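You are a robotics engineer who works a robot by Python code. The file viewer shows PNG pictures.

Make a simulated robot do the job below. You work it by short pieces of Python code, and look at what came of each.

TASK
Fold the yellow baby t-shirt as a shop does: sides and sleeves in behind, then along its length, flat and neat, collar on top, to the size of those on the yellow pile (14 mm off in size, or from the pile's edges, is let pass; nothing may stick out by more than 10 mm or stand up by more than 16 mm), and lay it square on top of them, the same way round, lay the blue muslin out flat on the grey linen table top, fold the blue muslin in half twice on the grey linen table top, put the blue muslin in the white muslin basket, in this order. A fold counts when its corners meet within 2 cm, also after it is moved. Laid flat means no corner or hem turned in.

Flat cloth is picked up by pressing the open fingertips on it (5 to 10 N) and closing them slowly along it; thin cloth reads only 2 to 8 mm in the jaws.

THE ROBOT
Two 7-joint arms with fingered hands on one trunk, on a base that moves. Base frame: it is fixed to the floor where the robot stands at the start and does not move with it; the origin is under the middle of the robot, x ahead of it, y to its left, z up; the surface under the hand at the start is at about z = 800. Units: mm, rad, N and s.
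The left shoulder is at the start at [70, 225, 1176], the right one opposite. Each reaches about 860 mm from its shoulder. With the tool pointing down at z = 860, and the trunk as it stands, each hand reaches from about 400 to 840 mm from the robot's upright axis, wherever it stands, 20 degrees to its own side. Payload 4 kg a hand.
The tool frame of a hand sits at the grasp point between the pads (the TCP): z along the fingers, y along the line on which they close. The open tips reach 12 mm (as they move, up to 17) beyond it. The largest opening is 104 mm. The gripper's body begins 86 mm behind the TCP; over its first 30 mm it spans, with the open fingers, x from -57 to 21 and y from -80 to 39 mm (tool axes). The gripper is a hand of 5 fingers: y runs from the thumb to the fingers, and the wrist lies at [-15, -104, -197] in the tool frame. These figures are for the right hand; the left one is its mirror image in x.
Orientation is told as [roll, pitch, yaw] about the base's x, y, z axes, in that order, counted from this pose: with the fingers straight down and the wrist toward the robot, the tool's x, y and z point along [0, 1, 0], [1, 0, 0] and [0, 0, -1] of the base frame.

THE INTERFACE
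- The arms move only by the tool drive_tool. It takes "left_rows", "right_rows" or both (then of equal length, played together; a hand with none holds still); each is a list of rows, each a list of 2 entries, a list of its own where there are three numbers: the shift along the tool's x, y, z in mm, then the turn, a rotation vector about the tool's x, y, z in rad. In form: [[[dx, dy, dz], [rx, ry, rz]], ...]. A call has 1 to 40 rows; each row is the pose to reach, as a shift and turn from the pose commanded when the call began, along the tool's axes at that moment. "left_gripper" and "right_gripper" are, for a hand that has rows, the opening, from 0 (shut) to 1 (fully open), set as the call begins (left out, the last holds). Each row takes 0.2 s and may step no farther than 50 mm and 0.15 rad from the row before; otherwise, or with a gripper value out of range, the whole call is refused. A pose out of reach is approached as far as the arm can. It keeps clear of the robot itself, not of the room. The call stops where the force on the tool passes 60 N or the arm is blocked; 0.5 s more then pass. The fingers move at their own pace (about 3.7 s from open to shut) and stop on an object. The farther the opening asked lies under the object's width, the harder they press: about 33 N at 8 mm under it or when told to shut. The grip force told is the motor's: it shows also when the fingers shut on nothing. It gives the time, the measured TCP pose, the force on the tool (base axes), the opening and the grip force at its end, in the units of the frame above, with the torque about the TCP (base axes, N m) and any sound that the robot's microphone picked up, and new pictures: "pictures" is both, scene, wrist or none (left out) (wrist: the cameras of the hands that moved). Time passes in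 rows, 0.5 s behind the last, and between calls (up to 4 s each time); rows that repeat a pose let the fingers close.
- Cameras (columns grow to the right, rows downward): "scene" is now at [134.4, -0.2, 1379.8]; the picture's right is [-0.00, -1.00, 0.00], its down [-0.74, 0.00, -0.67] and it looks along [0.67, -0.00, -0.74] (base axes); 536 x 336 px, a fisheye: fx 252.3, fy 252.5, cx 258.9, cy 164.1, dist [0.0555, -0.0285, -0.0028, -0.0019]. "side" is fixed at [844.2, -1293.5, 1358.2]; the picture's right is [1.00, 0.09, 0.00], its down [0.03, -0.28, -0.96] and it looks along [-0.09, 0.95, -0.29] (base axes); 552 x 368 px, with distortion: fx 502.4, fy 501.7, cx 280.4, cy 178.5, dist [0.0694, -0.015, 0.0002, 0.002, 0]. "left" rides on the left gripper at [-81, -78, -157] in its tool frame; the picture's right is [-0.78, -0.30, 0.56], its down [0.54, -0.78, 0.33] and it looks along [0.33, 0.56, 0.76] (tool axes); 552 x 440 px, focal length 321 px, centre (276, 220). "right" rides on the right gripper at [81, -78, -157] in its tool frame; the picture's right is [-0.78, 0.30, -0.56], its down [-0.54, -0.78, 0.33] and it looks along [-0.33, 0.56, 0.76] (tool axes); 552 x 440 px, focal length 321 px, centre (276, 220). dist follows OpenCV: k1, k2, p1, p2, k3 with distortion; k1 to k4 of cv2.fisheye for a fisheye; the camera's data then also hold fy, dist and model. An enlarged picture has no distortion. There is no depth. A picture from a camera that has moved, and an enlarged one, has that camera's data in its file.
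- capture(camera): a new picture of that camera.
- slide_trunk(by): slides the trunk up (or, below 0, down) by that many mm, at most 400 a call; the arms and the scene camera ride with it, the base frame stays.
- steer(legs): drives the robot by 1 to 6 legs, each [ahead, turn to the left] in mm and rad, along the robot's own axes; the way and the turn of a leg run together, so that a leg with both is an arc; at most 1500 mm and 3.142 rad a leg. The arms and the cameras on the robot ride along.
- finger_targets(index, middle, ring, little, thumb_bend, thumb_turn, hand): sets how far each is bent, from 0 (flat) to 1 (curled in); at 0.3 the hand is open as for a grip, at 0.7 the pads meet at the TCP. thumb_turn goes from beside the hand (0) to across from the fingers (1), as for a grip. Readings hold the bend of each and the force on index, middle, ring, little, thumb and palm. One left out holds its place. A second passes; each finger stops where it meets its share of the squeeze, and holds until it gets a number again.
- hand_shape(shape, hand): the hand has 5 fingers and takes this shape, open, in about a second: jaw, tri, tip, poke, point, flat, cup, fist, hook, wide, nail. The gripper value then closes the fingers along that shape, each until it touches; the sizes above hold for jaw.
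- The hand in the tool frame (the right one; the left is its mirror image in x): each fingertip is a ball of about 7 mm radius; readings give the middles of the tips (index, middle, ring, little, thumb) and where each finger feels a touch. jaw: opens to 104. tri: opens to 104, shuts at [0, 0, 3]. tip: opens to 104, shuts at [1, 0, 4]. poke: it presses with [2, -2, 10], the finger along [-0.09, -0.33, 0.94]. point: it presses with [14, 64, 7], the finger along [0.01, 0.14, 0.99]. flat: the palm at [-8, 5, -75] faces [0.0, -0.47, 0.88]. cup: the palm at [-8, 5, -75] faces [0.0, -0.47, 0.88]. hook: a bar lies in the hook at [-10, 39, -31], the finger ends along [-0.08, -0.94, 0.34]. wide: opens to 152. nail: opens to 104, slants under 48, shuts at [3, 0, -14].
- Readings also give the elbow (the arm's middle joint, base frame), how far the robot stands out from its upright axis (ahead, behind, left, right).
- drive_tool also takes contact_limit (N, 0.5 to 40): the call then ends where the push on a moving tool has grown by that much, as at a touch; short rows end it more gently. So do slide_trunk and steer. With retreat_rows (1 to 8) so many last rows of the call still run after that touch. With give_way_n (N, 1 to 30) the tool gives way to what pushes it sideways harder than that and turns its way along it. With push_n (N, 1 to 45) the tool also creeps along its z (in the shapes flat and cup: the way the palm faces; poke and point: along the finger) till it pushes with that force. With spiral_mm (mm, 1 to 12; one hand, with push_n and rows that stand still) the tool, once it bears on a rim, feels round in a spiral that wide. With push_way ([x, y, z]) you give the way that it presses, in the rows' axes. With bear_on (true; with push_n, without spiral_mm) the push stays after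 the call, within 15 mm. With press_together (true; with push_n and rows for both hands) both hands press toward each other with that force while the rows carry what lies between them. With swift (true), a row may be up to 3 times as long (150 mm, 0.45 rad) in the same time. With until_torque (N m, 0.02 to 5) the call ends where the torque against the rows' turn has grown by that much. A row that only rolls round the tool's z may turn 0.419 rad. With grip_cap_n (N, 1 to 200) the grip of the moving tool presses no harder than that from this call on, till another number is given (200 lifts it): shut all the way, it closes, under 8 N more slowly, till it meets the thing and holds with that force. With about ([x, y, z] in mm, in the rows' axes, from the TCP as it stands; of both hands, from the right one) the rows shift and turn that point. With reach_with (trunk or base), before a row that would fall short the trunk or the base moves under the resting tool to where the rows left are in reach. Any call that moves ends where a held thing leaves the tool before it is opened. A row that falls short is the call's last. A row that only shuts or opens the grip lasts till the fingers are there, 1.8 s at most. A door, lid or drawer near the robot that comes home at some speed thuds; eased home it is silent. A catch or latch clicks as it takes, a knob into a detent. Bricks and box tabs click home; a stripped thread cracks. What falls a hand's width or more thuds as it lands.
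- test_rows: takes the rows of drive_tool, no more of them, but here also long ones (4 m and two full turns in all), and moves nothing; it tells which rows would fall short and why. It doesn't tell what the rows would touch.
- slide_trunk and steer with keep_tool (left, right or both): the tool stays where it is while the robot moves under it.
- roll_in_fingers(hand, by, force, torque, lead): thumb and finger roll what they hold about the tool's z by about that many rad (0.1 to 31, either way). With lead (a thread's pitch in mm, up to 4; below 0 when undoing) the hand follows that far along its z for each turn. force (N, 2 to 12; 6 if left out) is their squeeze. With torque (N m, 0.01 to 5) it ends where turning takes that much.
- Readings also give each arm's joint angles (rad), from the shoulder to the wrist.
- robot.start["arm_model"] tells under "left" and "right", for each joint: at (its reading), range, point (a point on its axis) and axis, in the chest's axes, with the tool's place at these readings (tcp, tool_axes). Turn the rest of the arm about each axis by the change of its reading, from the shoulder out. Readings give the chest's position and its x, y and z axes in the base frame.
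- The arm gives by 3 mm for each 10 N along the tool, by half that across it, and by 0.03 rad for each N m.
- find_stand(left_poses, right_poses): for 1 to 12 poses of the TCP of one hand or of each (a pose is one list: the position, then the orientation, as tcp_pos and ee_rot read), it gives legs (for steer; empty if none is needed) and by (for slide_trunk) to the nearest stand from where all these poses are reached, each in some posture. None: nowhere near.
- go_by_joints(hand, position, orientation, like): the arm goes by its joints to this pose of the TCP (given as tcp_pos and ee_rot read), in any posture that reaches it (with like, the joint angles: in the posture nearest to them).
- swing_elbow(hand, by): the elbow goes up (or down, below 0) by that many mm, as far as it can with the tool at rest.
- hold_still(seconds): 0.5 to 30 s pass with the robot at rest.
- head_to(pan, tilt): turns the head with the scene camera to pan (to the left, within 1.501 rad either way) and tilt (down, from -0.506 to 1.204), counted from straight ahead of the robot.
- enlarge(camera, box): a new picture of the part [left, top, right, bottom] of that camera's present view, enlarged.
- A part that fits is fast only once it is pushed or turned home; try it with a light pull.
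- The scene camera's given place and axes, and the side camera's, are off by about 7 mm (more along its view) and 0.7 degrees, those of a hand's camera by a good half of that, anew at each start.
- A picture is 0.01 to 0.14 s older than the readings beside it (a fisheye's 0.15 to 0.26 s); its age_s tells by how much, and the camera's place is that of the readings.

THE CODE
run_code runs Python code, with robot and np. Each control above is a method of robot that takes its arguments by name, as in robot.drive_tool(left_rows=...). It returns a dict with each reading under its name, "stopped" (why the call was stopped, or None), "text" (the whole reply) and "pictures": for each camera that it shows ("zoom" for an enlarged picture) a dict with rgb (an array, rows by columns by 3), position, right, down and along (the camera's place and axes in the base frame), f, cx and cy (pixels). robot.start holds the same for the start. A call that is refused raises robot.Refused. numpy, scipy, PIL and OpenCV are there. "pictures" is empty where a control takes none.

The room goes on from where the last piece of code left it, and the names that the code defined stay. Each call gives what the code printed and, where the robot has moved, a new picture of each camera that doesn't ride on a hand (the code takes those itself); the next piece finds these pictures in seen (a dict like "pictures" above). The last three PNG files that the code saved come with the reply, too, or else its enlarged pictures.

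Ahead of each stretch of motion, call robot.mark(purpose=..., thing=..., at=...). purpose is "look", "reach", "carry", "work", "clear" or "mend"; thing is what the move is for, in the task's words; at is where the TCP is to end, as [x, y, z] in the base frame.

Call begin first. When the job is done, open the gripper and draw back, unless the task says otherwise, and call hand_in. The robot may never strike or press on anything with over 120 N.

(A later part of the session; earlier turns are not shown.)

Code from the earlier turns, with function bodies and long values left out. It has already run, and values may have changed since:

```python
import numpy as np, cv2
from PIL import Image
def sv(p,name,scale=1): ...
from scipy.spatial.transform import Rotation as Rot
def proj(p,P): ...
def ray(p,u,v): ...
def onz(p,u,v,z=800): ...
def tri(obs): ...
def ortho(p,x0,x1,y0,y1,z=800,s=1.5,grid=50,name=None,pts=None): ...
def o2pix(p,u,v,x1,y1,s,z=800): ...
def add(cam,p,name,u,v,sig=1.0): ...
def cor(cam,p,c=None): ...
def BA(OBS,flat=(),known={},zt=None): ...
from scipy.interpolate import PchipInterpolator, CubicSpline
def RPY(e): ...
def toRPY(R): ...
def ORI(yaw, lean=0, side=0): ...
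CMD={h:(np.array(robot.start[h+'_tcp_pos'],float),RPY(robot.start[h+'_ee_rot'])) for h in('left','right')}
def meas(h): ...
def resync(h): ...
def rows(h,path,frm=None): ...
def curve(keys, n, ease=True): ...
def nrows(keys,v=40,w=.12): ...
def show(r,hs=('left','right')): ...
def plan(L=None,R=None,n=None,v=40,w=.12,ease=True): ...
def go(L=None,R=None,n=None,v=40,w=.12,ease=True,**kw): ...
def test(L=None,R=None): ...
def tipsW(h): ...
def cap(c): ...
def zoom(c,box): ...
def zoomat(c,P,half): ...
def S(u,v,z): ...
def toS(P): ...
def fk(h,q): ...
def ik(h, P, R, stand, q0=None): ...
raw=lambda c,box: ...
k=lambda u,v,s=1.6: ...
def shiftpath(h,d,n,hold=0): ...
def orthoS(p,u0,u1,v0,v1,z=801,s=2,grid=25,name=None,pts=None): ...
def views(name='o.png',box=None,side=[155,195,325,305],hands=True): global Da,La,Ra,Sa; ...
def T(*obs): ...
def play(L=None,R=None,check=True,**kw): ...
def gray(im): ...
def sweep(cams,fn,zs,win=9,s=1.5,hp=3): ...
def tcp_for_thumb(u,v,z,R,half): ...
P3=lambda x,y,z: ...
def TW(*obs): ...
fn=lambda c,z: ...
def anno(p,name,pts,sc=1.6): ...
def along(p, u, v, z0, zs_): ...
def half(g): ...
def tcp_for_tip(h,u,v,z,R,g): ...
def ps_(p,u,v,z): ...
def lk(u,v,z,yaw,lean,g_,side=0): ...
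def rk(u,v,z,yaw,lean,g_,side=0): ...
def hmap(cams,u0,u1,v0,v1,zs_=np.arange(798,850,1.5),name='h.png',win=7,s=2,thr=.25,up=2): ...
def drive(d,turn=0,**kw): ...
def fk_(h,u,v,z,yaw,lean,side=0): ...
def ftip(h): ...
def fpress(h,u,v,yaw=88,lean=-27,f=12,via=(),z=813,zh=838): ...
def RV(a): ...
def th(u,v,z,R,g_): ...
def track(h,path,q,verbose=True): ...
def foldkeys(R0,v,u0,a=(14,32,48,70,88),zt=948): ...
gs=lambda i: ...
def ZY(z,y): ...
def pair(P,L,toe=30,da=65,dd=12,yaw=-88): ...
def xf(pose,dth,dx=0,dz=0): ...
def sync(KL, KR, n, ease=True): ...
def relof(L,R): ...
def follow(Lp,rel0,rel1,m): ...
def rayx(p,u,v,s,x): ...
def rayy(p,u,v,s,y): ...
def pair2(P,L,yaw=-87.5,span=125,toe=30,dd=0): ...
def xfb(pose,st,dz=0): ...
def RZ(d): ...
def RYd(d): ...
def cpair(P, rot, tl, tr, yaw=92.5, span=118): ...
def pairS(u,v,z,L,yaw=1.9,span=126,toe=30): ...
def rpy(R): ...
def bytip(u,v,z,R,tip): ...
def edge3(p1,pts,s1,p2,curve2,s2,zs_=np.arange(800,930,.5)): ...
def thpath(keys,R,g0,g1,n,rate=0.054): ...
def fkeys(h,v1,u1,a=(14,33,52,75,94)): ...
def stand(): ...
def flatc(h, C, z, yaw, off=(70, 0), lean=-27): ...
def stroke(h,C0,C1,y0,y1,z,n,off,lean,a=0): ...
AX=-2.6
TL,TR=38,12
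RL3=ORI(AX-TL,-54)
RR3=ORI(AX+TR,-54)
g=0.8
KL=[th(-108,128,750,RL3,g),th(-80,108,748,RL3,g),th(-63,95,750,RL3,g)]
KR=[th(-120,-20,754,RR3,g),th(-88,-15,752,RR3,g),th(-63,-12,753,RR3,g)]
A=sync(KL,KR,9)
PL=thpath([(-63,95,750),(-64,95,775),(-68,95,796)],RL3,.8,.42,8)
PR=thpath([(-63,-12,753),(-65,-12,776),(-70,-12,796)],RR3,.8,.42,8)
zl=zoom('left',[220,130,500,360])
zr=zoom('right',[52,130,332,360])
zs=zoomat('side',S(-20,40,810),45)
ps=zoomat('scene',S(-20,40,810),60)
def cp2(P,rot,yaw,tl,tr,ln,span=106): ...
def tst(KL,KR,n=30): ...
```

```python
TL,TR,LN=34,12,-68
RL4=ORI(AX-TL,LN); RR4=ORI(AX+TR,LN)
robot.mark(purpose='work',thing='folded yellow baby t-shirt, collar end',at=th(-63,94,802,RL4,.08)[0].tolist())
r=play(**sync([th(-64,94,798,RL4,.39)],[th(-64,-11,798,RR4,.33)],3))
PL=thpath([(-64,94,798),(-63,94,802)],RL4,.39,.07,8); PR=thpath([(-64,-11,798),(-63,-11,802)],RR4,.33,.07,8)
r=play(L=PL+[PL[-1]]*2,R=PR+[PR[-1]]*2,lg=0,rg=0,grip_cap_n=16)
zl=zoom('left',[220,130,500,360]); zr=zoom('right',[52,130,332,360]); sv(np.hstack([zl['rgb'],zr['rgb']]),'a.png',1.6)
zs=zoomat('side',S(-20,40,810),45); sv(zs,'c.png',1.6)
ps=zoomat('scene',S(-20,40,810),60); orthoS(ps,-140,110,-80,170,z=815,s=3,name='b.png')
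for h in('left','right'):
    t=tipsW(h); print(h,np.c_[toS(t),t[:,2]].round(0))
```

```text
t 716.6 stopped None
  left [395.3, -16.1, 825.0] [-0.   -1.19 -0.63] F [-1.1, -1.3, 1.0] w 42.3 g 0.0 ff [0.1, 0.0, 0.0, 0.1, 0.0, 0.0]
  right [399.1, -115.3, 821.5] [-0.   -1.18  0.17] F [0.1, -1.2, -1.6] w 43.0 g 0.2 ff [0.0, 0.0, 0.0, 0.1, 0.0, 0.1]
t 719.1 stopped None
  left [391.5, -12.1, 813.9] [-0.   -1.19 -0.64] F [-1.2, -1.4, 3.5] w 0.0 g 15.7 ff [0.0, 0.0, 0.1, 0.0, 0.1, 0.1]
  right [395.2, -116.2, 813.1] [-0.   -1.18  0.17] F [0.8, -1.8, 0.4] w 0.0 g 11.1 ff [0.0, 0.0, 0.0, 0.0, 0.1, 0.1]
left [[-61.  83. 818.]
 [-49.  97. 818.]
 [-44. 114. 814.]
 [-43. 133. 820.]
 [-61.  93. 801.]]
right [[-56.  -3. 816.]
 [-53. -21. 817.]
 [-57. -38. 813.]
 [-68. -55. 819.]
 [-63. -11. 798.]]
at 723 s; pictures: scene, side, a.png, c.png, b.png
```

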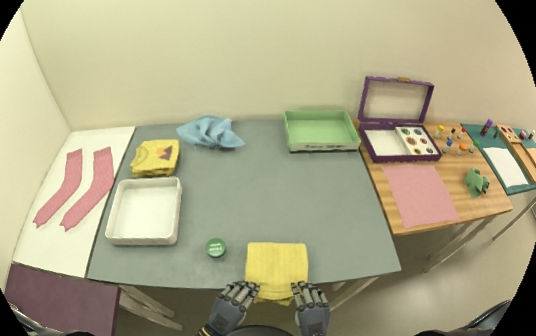

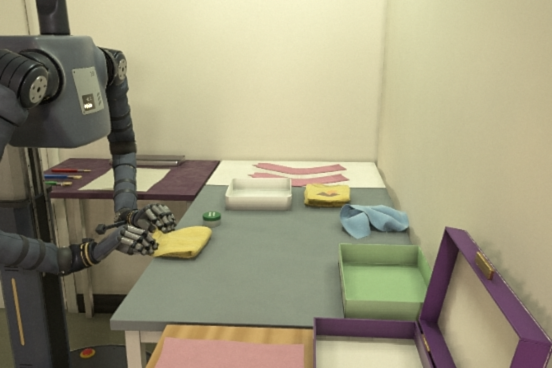

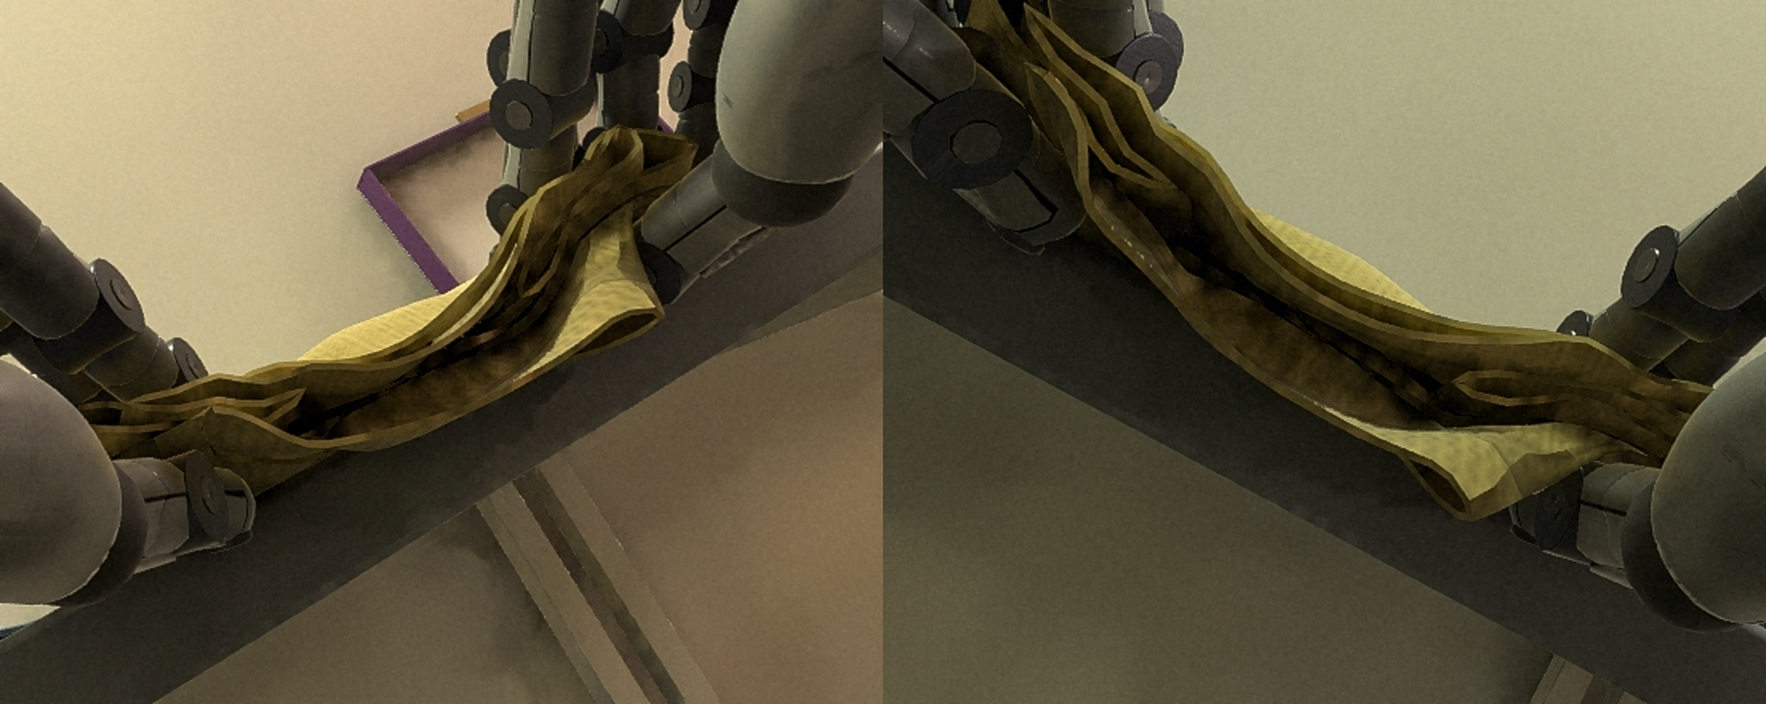

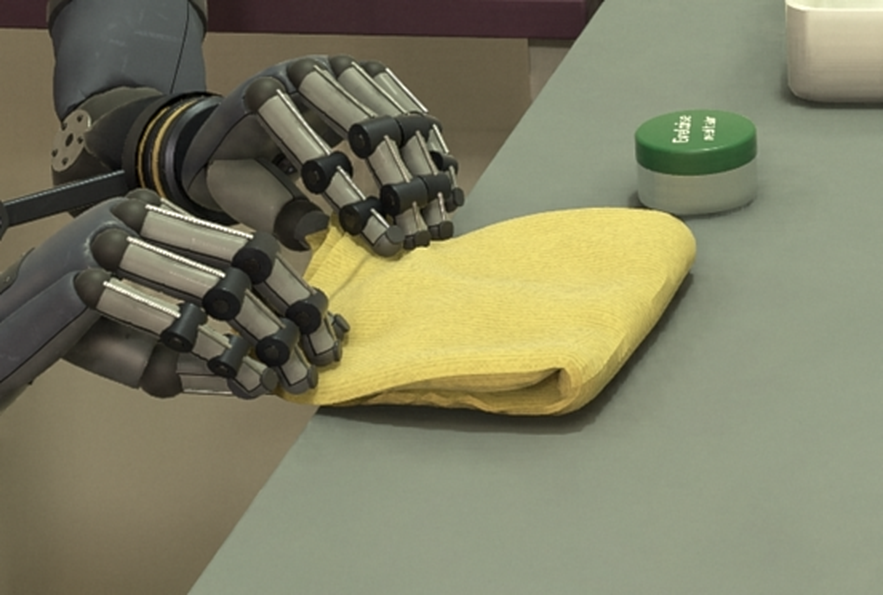

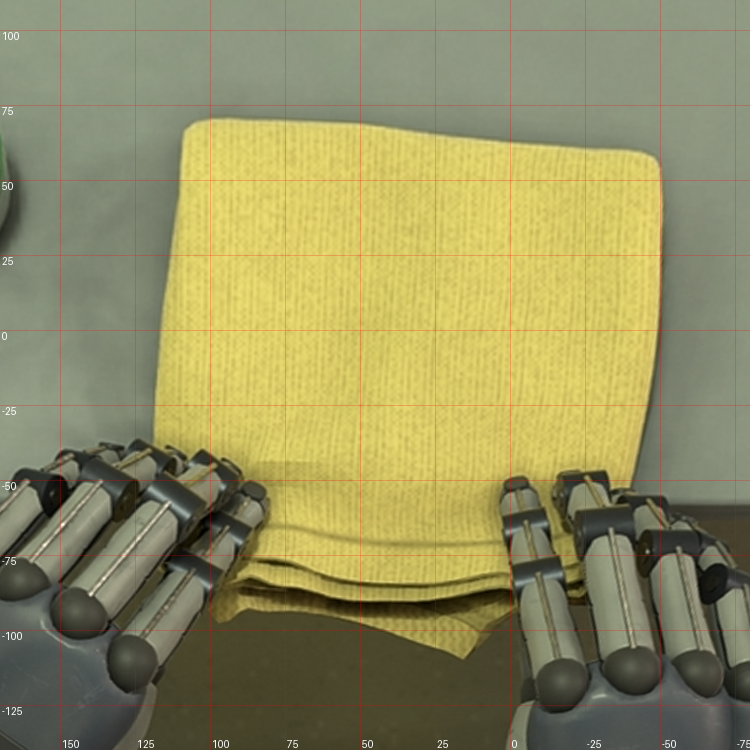

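```python
M0=(CMD['left'][0]+CMD['right'][0])/2; Z0=RZ(-3.0)
REL={h:(Z0.T@(CMD[h][0]-M0),Z0.T@CMD[h][1]) for h in('left','right')}
def pk(P,rot,yaw,roll=0):
    Z=RZ(yaw)@Rot.from_euler('x',roll,degrees=True).as_matrix()@RYd(rot); return tuple((np.array(P,float)+Z@REL[h][0],Z@REL[h][1]) for h in('left','right'))
def pkpath(keys,n,start):
    K=np.array([start]+[[*k_[0],*k_[1:]]+[0]*(4-len(k_)) for k_ in keys],float)
    d=np.r_[0,np.cumsum(np.maximum(np.linalg.norm(np.diff(K[:,:3],axis=0),axis=1),5.2*np.linalg.norm(np.diff(K[:,3:],axis=0),axis=1)))]; f=PchipInterpolator(d/d[-1],K)
    s=np.arange(1,n+1)/n; s=np.clip(0.45*s+0.55*(0.5-0.5*np.cos(np.pi*s)),0,1); Q=[pk(x[:3],*x[3:]) for x in f(s)]
    return dict(L=[q_[0] for q_ in Q],R=[q_[1] for q_ in Q]),K[-1].tolist()
pp,endk=pkpath([(S(-48,40,860),18,-3),(S(-8,34,908),42,-3),(S(58,10,955),60,6),((560,-190,1005),68,30),((548,-255,1020),68,46)],26,[*M0,0,-3,0])
robot.mark(purpose='carry',thing='folded yellow baby t-shirt',at=pp['L'][-1][0].tolist())
r=play(**pp); PK=endk
pl=cap('left'); pr=cap('right'); sv(np.hstack([pl['rgb'],pr['rgb']]),'a.png',1.4)
zs=zoomat('side',(548,-255,960),70); sv(zs,'c.png',1.6)
ps=zoomat('scene',(548,-255,960),70); sv(ps,'b.png',1.4)
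```

```text
t 731.0 stopped None
  left [509.2, -221.4, 1023.8] [-0.54 -0.06  0.6 ] F [-0.3, 0.7, 1.6] w 0.0 g 16.1 ff [0.0, 0.1, 0.0, 0.0, 0.0, 0.1]
  right [586.9, -290.2, 1015.2] [ 0.2  -0.01  0.88] F [-0.5, 0.4, -0.8] w 0.0 g 16.1 ff [0.1, 0.0, 0.0, 0.1, 0.1, 0.0]
at 731 s; pictures: scene, side, a.png, c.png, b.png
```

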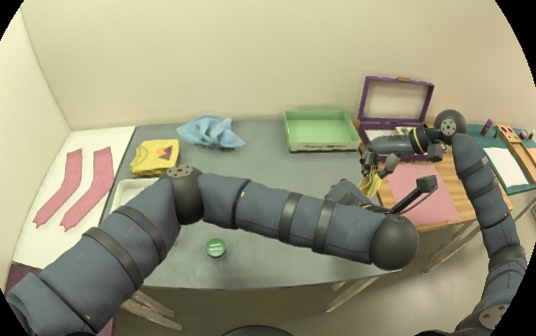

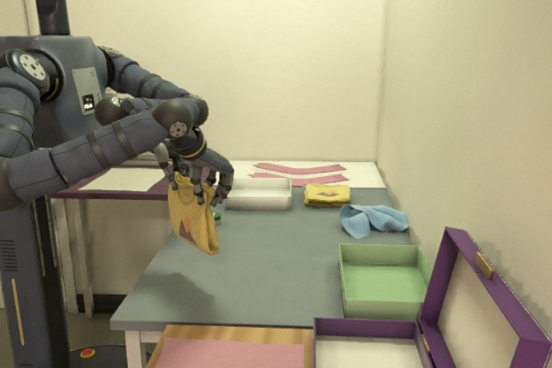

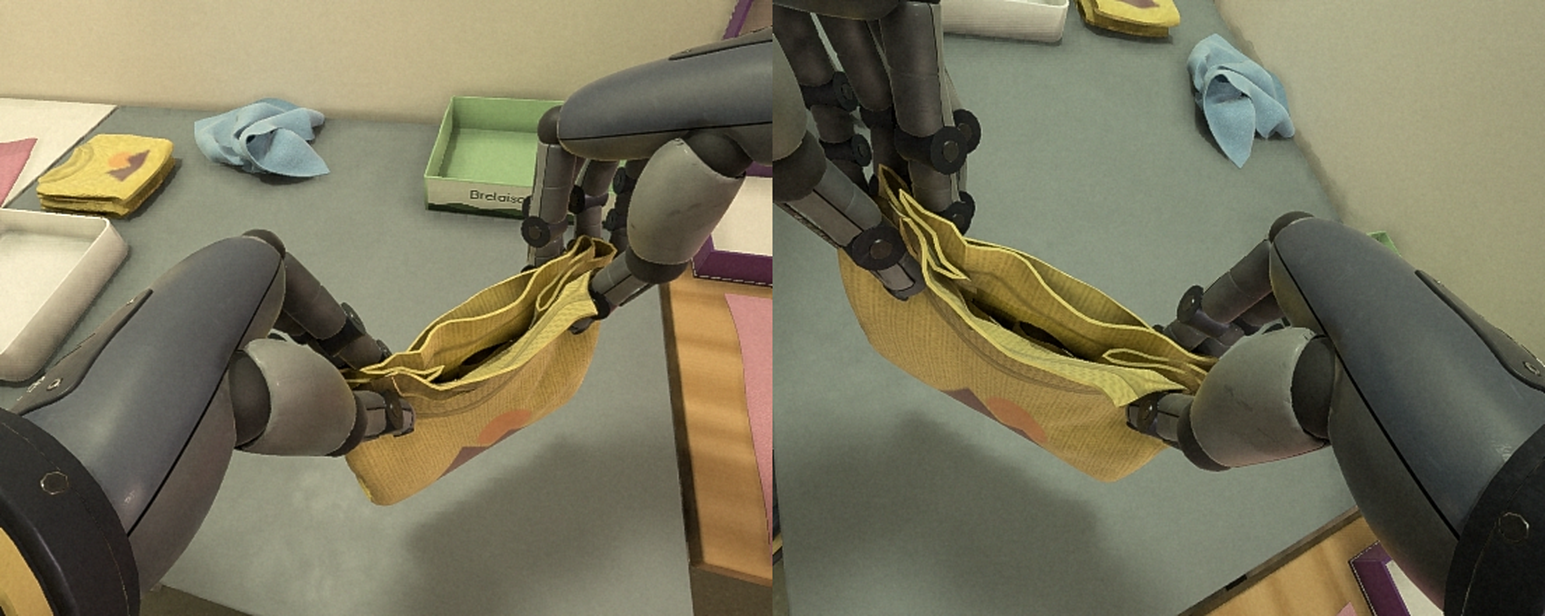

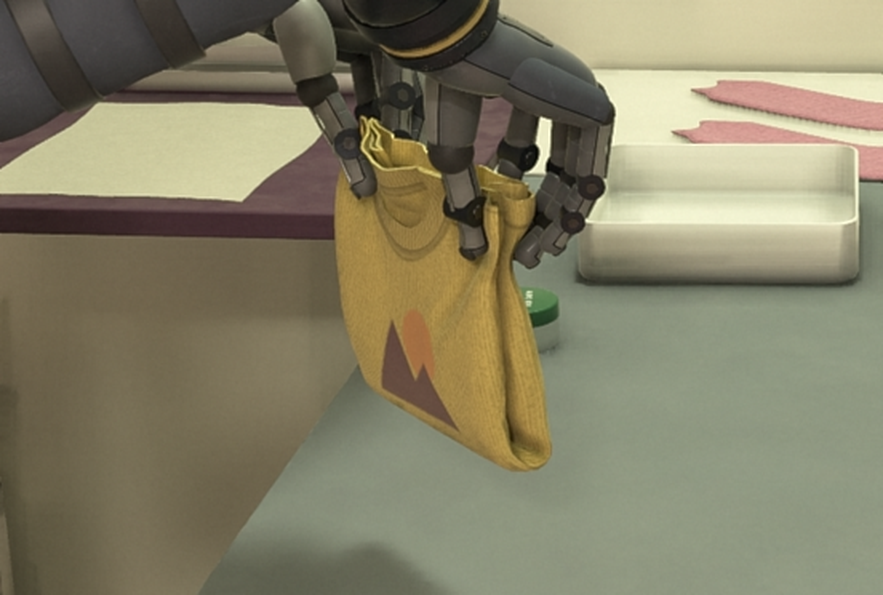

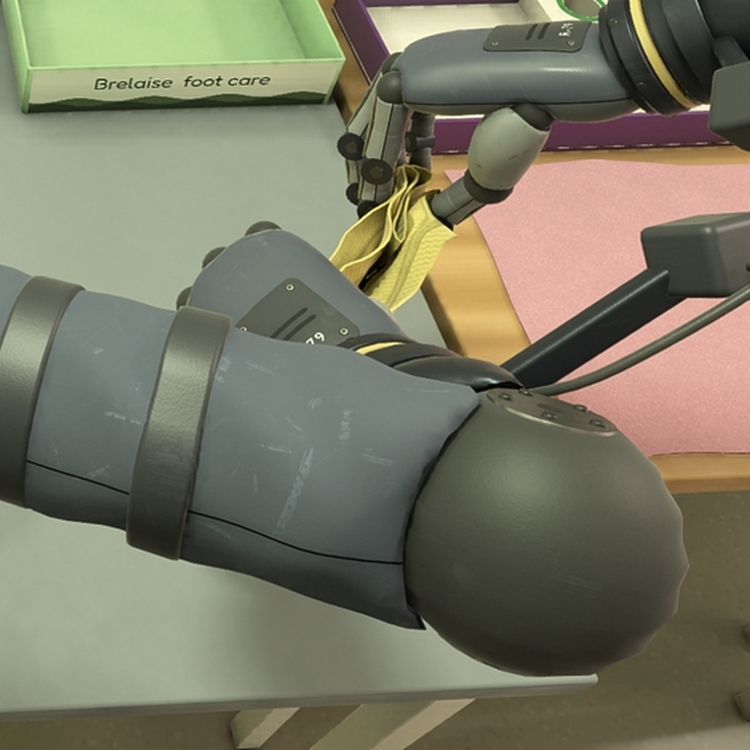

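```python
robot.mark(purpose='carry',thing='folded yellow baby t-shirt to the yellow pile',at=[800,240,1020])
r=drive(280,0.805); show(r)
pl=cap('left'); pr=cap('right'); sv(np.hstack([pl['rgb'],pr['rgb']]),'a.png',1.4)
zs=zoomat('side',(848,300,920),55); sv(zs,'c.png',1.6)
ps=zoomat('scene',(848,320,880),60); sv(ps,'b.png',1.4)
```

```text
base [348.1, 91.7, 0.803] None
t 734.5 stopped None
  left [782.9, 244.5, 1024.2] [-0.54 -0.06  1.4 ] F [-0.3, -0.4, 0.6] w 0.0 g 16.4 ff [0.0, 0.0, 0.0, 0.1, 0.0, 0.0]
  right [887.1, 252.8, 1015.6] [ 0.2  -0.01  1.69] F [0.8, -2.2, -0.2] w 0.0 g 16.1 ff [0.1, 0.0, 0.0, 0.0, 0.0, 0.0]
at 739 s; pictures: scene, side, a.png, c.png, b.png
```

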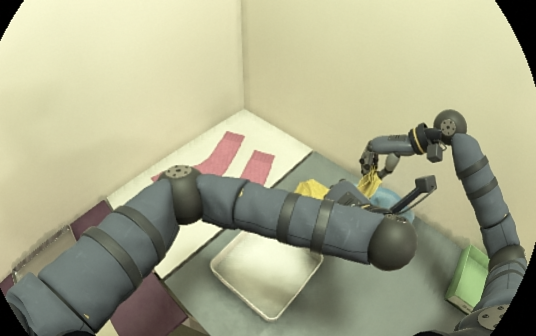

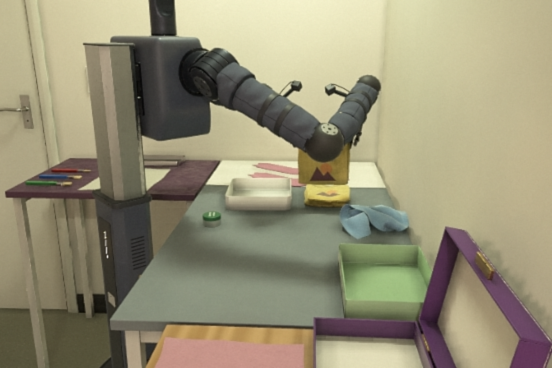

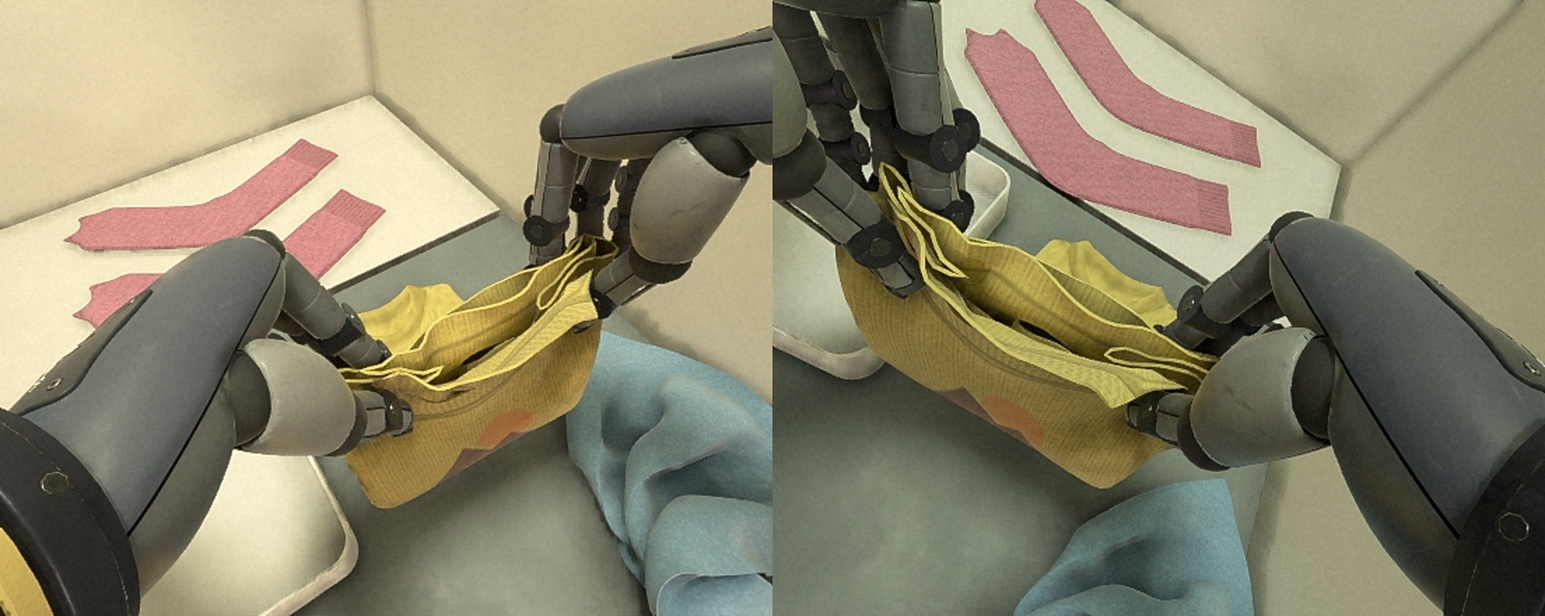

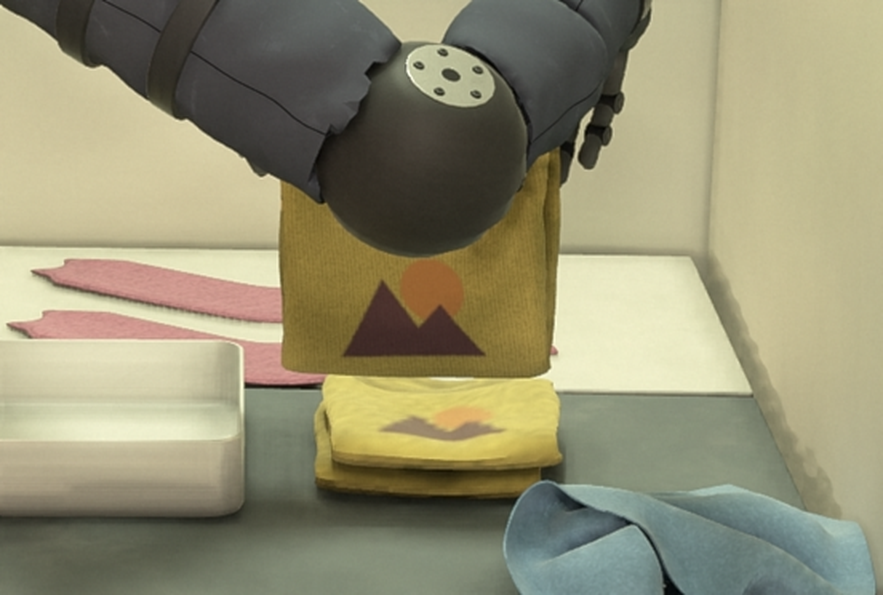

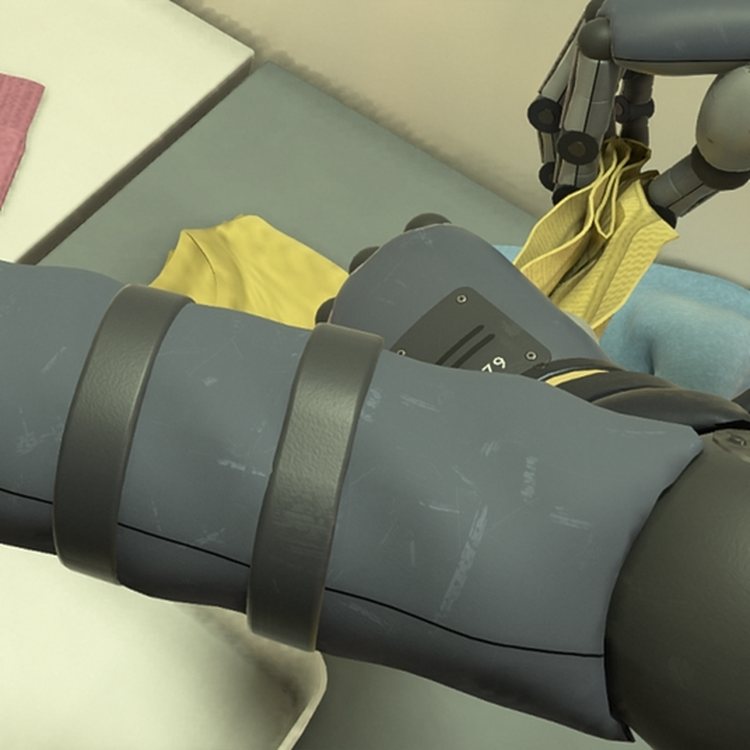

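```python
zs=zoomat('side',(848,300,850),28); sv(zs,'a.png',2.0); print(zs['rgb'].shape,zs['f'])
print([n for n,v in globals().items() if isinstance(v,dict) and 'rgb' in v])
p0_=cor('scene',robot.start['pictures']['scene']); ortho(p0_,740,960,220,470,z=838,s=3,grid=25,name='b.png')
```

```text
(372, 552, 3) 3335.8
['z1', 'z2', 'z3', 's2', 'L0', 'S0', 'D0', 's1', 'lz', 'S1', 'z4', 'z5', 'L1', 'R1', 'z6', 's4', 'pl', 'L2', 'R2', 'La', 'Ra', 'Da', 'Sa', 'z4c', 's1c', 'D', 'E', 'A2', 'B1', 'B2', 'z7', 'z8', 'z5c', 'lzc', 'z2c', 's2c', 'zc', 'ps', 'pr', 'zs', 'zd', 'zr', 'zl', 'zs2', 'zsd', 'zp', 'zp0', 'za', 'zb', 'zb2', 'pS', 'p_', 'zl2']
at 741 s; pictures: a.png, b.png
```

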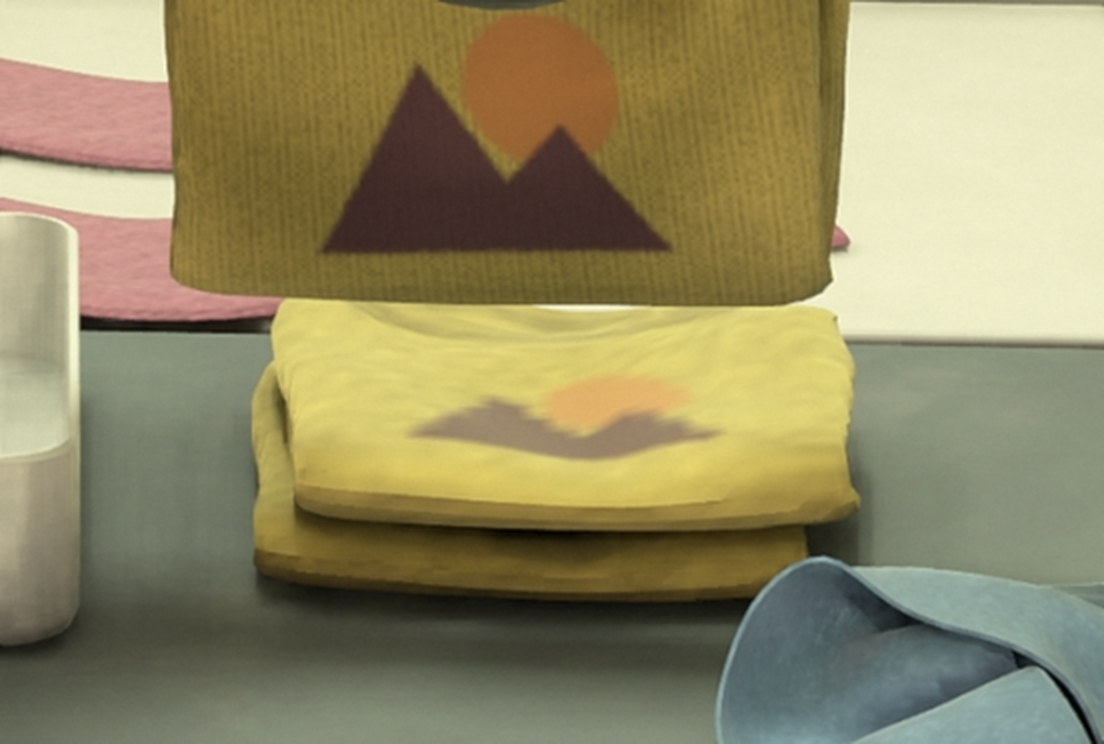

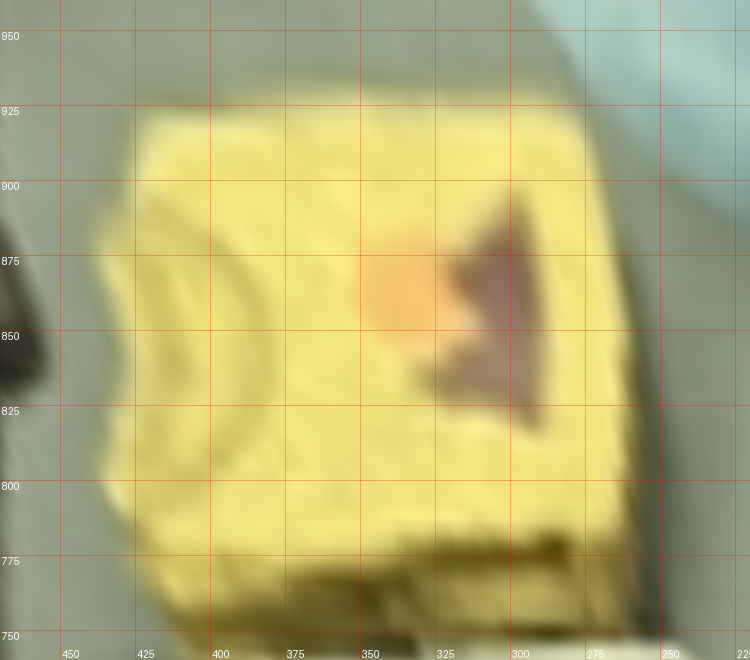

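```python
cand=[]
for n_,v in list(globals().items()):
    if isinstance(v,dict) and 'rgb' in v and 'position' in v:
        q=proj(v,np.array([[780,270,835],[920,270,835],[920,415,835],[780,415,835.]])); H,W=v['rgb'].shape[:2]
        if (q[:,0]>0).all() and (q[:,0]<W).all() and (q[:,1]>0).all() and (q[:,1]<H).all():
            a=cv2.contourArea(q.astype(np.float32)); cand.append((int(a),n_,v['position'].round().tolist()))
cand.sort(reverse=True); print(cand[:12])
ims=[ortho(globals()[c[1]],740,960,230,460,z=836,s=2,grid=25,name='t%d.png'%i) for i,c in enumerate(cand[:6])]
Image.fromarray(np.vstack([np.hstack([np.array(Image.open('t%d.png'%i)) for i in(0,1,2)]),np.hstack([np.array(Image.open('t%d.png'%i)) for i in(3,4,5)])])).save('a.png')
import os
for i in range(6): os.remove('t%d.png'%i)
```

```text
[(56368, 'z8', [377.0, -2.0, 1464.0]), (55637, 'z7', [297.0, -2.0, 1465.0]), (52135, 'z5c', [299.0, -1.0, 1384.0]), (51885, 'z5', [301.0, 0.0, 1380.0]), (50128, 'lz', [484.0, 157.0, 1264.0]), (48645, 'lzc', [479.0, 153.0, 1272.0]), (40229, 'zp0', [393.0, -1.0, 1464.0]), (31570, 'z2c', [133.0, -2.0, 1384.0]), (31552, 'ps', [442.0, 186.0, 1462.0]), (24124, 'zp', [232.0, -14.0, 1463.0]), (23692, 'zs', [844.0, -1296.0, 1360.0]), (20653, 's2', [844.0, -1294.0, 1358.0])]
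at 741 s; pictures: a.png
```

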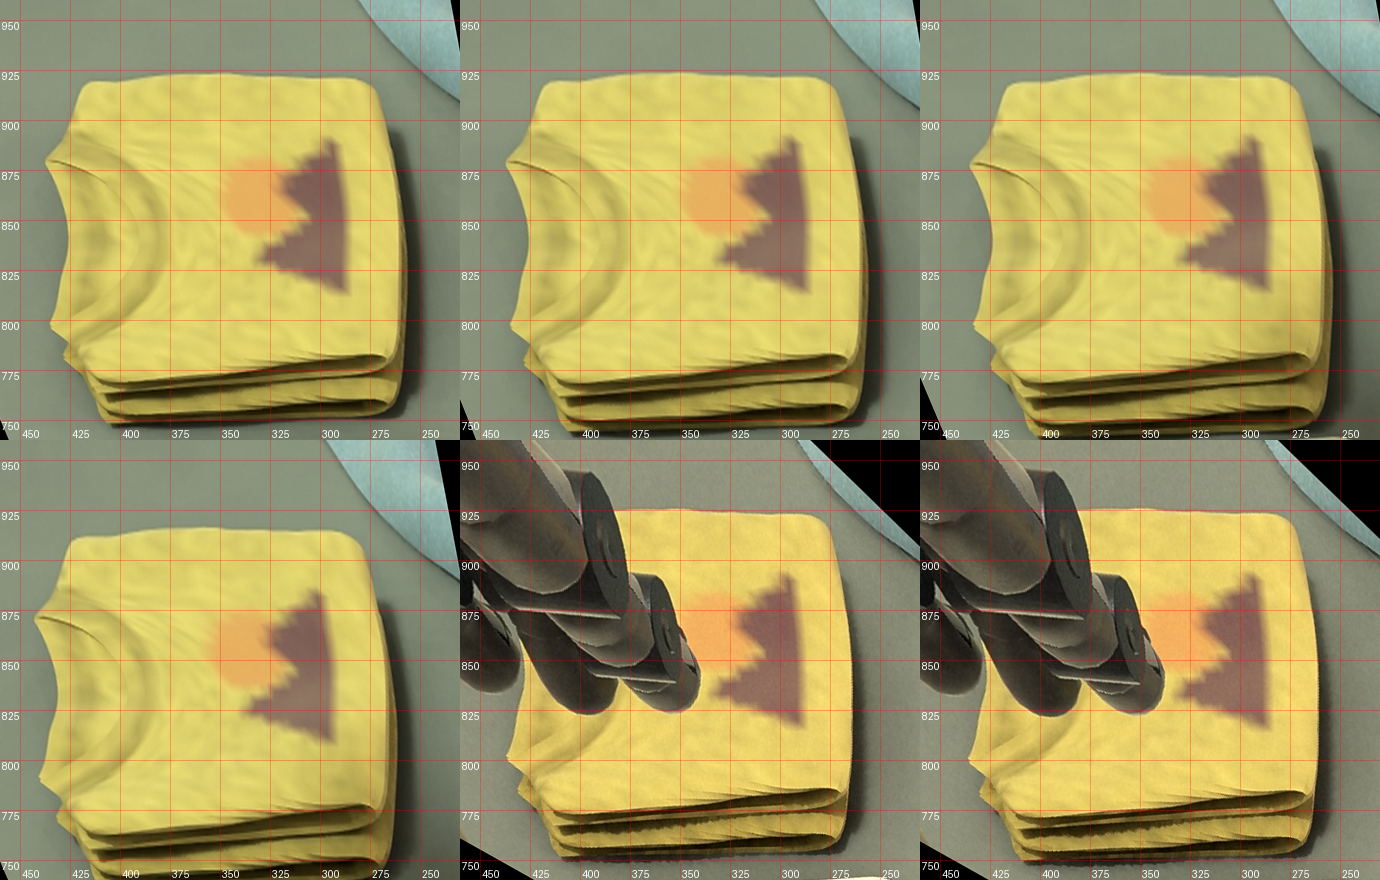

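```python
zl=zoom('left',[230,230,450,400]); zr=zoom('right',[40,190,300,390]); sv(np.hstack([zl['rgb'],zr['rgb']]),'a.png',1.5)
for y in(235,245,255):
    print(y,[rayy(zs,u,v,2,y).round(0).tolist() for u,v in[(170,270),(835,272),(500,303),(166,20),(850,20),(322,252),(672,247)]])
print([rayy(zs,u,v,2,y).round(0).tolist() for u,v,y in[(297,490,275),(858,500,280),(272,330,405),(840,322,410),(570,515,262)]])
```

```text
235 [[756.0, 235.0, 894.0], [914.0, 235.0, 898.0], [835.0, 235.0, 888.0], [754.0, 235.0, 956.0], [915.0, 235.0, 960.0], [792.0, 235.0, 900.0], [875.0, 235.0, 903.0]]
245 [[755.0, 245.0, 891.0], [914.0, 245.0, 895.0], [835.0, 245.0, 885.0], [753.0, 245.0, 953.0], [915.0, 245.0, 958.0], [792.0, 245.0, 897.0], [875.0, 245.0, 900.0]]
255 [[754.0, 255.0, 888.0], [915.0, 255.0, 892.0], [835.0, 255.0, 882.0], [753.0, 255.0, 951.0], [916.0, 255.0, 955.0], [791.0, 255.0, 894.0], [876.0, 255.0, 897.0]]
[[786.0, 275.0, 826.0], [924.0, 280.0, 826.0], [773.0, 405.0, 826.0], [924.0, 410.0, 832.0], [853.0, 262.0, 826.0]]
at 741 s; pictures: a.png
```

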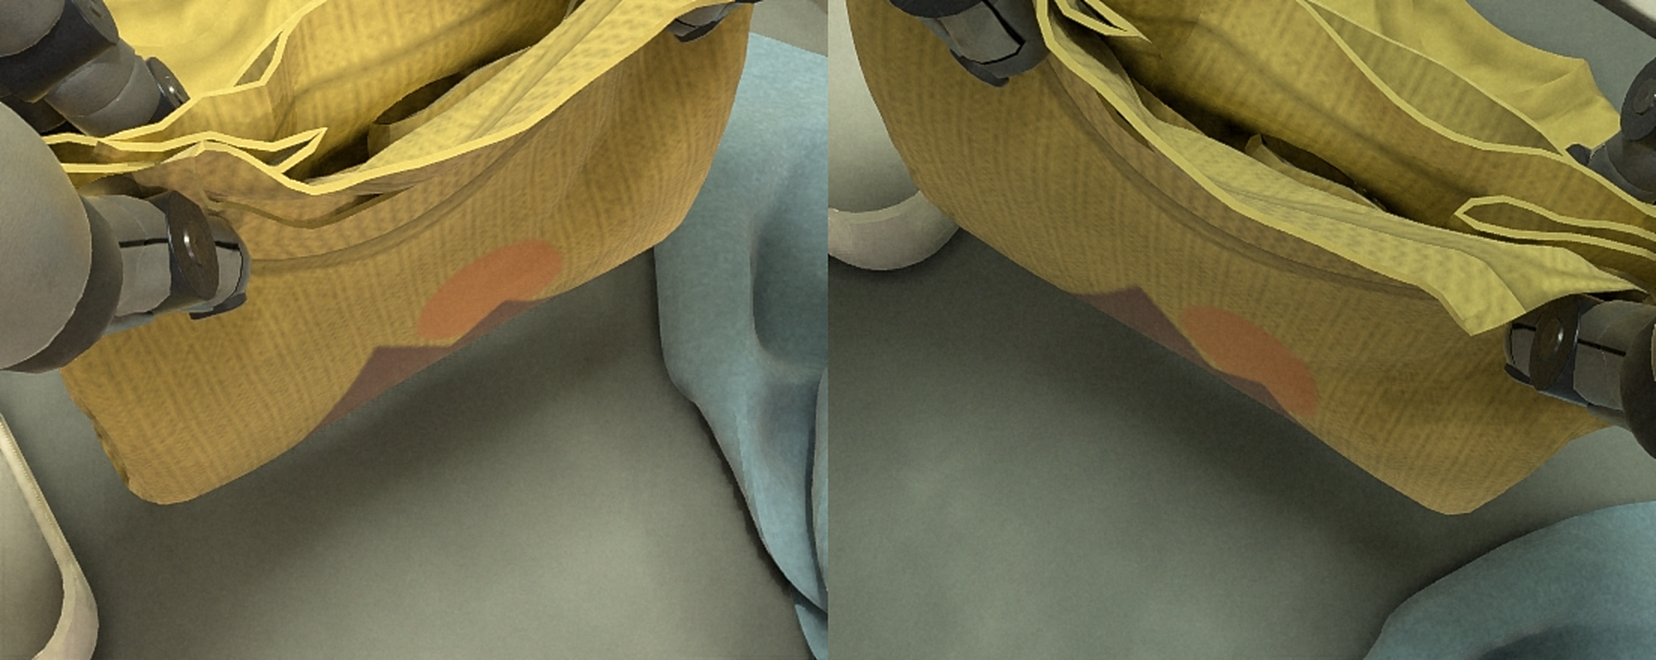

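```python
o=828
print(TW((zl,374,347,1.5),(zr,1139-o,287,1.5)),TW((zl,374,347,1.5),(zr,1139-o,287,1.5),(zs,418,63,2)))
print(TW((zl,505,302,1.5),(zr,1262-o,381,1.5)),TW((zl,505,302,1.5),(zr,1262-o,381,1.5),(zs,560,126,2)))
print([onz(zl,*k(u,v,1.5),900).round(0).tolist() for u,v in[(165,503),(300,440),(540,300),(655,243)]])
print([onz(zr,*k(u-o,v,1.5),900).round(0).tolist() for u,v in[(955,222),(1080,295),(1310,423),(1450,514)]])
print((CMD['left'][0]+CMD['right'][0])/2, tipsW('left').round(0),tipsW('right').round(0))
```

```text
(array([813.6, 227.9, 948.1]), array([0.1, 0.1])) (array([813.7, 227.8, 948.9]), array([0.3, 0.1, 0.2]))
(array([847.3, 226.5, 936.5]), array([0.5, 0.5])) (array([847.6, 226.9, 934.9]), array([0.5, 0.6, 0.1]))
[[761.0, 234.0, 900.0], [797.0, 231.0, 900.0], [868.0, 232.0, 900.0], [902.0, 230.0, 900.0]]
[[760.0, 231.0, 900.0], [796.0, 231.0, 900.0], [864.0, 233.0, 900.0], [909.0, 232.0, 900.0]]
[ 835.    248.65 1019.9 ] [[ 788.  251. 1021.]
 [ 778.  253. 1014.]
 [ 760.  250. 1009.]
 [ 741.  255. 1013.]
 [ 781.  235. 1018.]] [[ 879.  257. 1012.]
 [ 896.  259. 1009.]
 [ 913.  256. 1009.]
 [ 931.  259. 1020.]
 [ 888.  241. 1012.]]
at 741 s; pictures: none, as the robot has not moved
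```

```python
Mc=(CMD['left'][0]+CMD['right'][0])/2
pp,endk=pkpath([((849,262,992),74,94),((851,284,964),84,94),((849.5,325,940),96,94)],12,[*Mc,68,92,0])
robot.mark(purpose='carry',thing='folded yellow baby t-shirt onto the yellow pile',at=pp['L'][-1][0].tolist())
r=play(**pp); PK=endk
pl=cap('left'); pr=cap('right'); sv(np.hstack([pl['rgb'],pr['rgb']]),'a.png',1.5)
zs=zoomat('side',(848,300,870),32); sv(zs,'c.png',1.6)
ps=zoomat('scene',(848,320,860),55); sv(ps,'b.png',1.4)
```

```text
t 743.4 stopped None
  left [797.2, 322.6, 944.7] [-0.65  0.42  1.41] F [-0.2, -0.8, -0.3] w 0.0 g 15.9 ff [0.0, 0.0, 0.0, 0.0, 0.0, 0.1]
  right [900.9, 328.2, 935.2] [0.24 0.48 1.73] F [1.1, -0.1, 0.0] w 0.0 g 16.7 ff [0.0, 0.1, 0.0, 0.0, 0.1, 0.0]
at 744 s; pictures: scene, side, a.png, c.png, b.png
```

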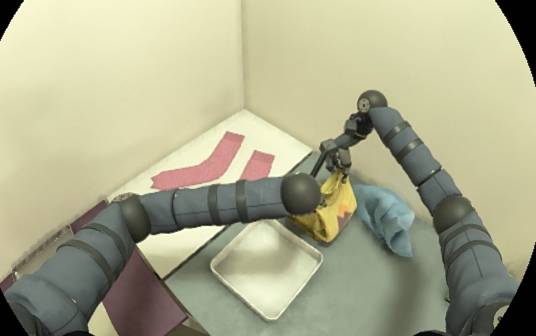

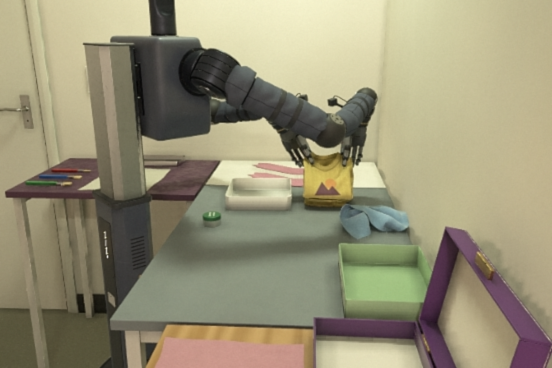

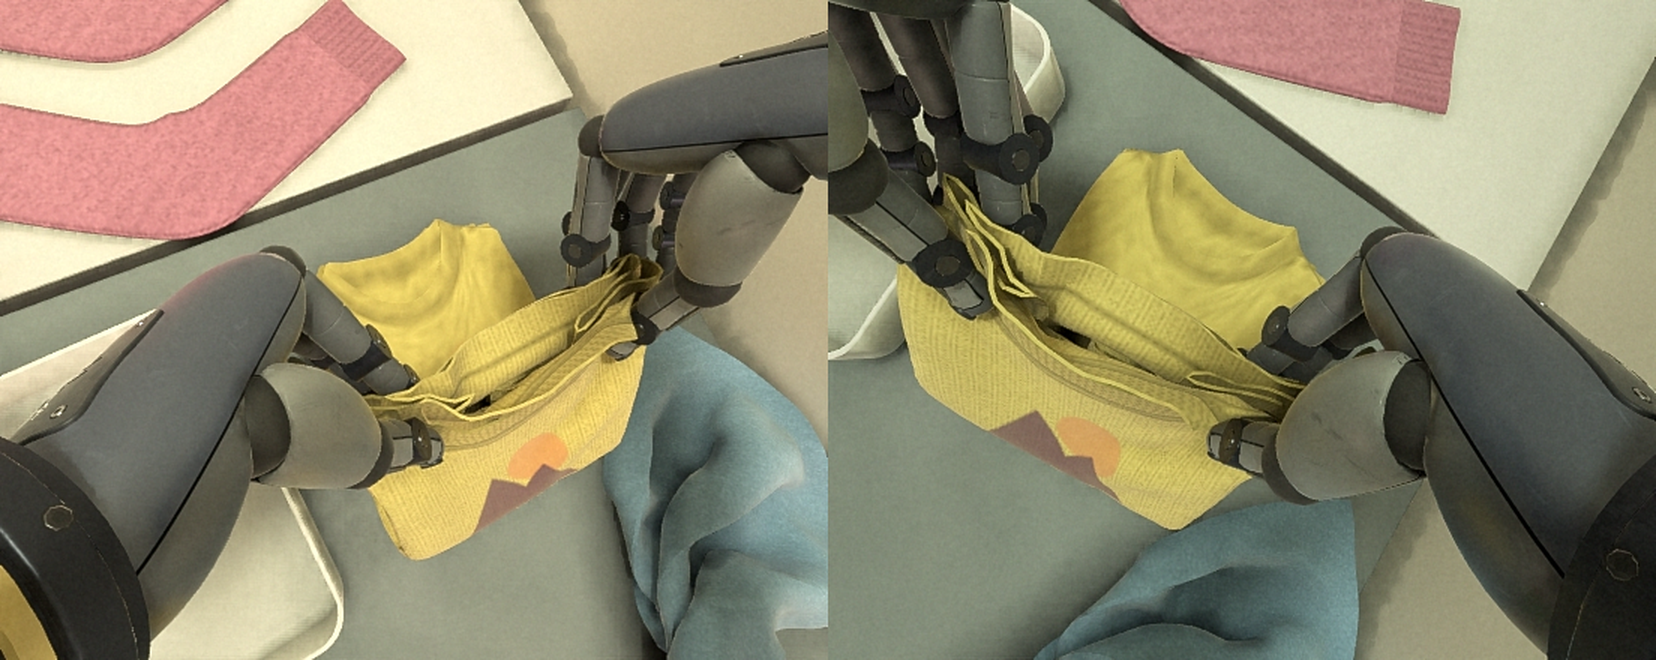

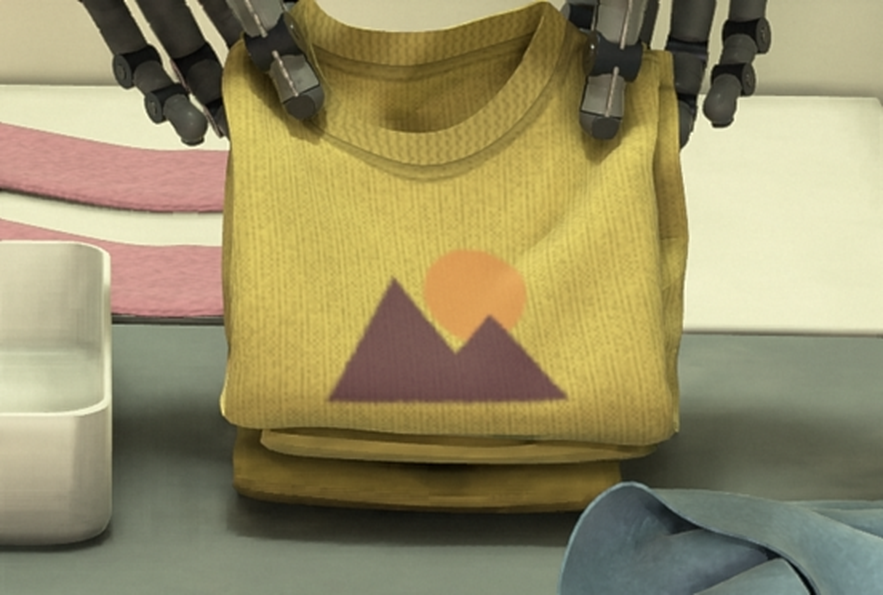

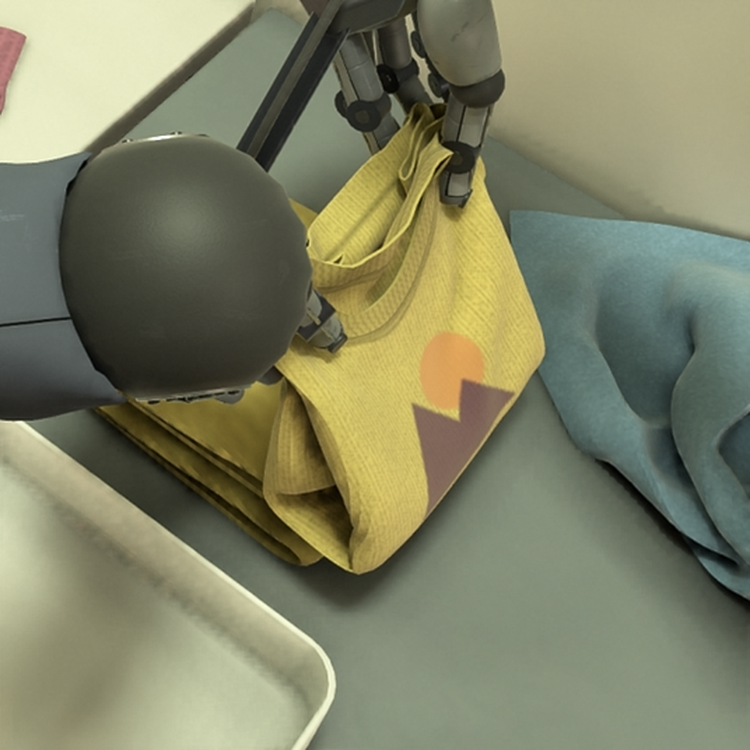

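```python
print('base L',TW((zs,328,401,1.6),(ps,428,516,1.4)),'base R',TW((zs,567,397,1.6),(ps,516,392,1.4)),'peak',TW((zs,395,277,1.6),(ps,413,403,1.4)))
for z in(840,850): print(z,[onz(ps,*k(u,v,1.4),z).round(0).tolist() for u,v in[(358,572),(385,560),(450,492),(543,365),(268,500)]])
print([rayy(zs,u,v,1.6,y).round(0).tolist() for u,v,y in[(221,405,262),(680,425,270),(450,433,255),(262,438,275),(688,220,310),(222,220,310)]])
zc=zoomat('scene',(790,285,860),22); sv(zc,'a.png',1.5)
```

```text
base L (array([809.5, 244.1, 850.2]), array([0.8, 0.8])) base R (array([891.1, 249.7, 852.1]), array([0.1, 0.1])) peak (array([830.1, 274.7, 885.7]), array([0.5, 0.5]))
840 [[773.0, 252.0, 840.0], [786.0, 247.0, 840.0], [834.0, 245.0, 840.0], [922.0, 250.0, 840.0], [772.0, 299.0, 840.0]]
850 [[768.0, 251.0, 850.0], [780.0, 246.0, 850.0], [827.0, 244.0, 850.0], [914.0, 249.0, 850.0], [767.0, 298.0, 850.0]]
[[771.0, 262.0, 841.0], [931.0, 270.0, 837.0], [851.0, 255.0, 836.0], [785.0, 275.0, 825.0], [933.0, 310.0, 900.0], [768.0, 310.0, 895.0]]
at 744 s; pictures: a.png
```

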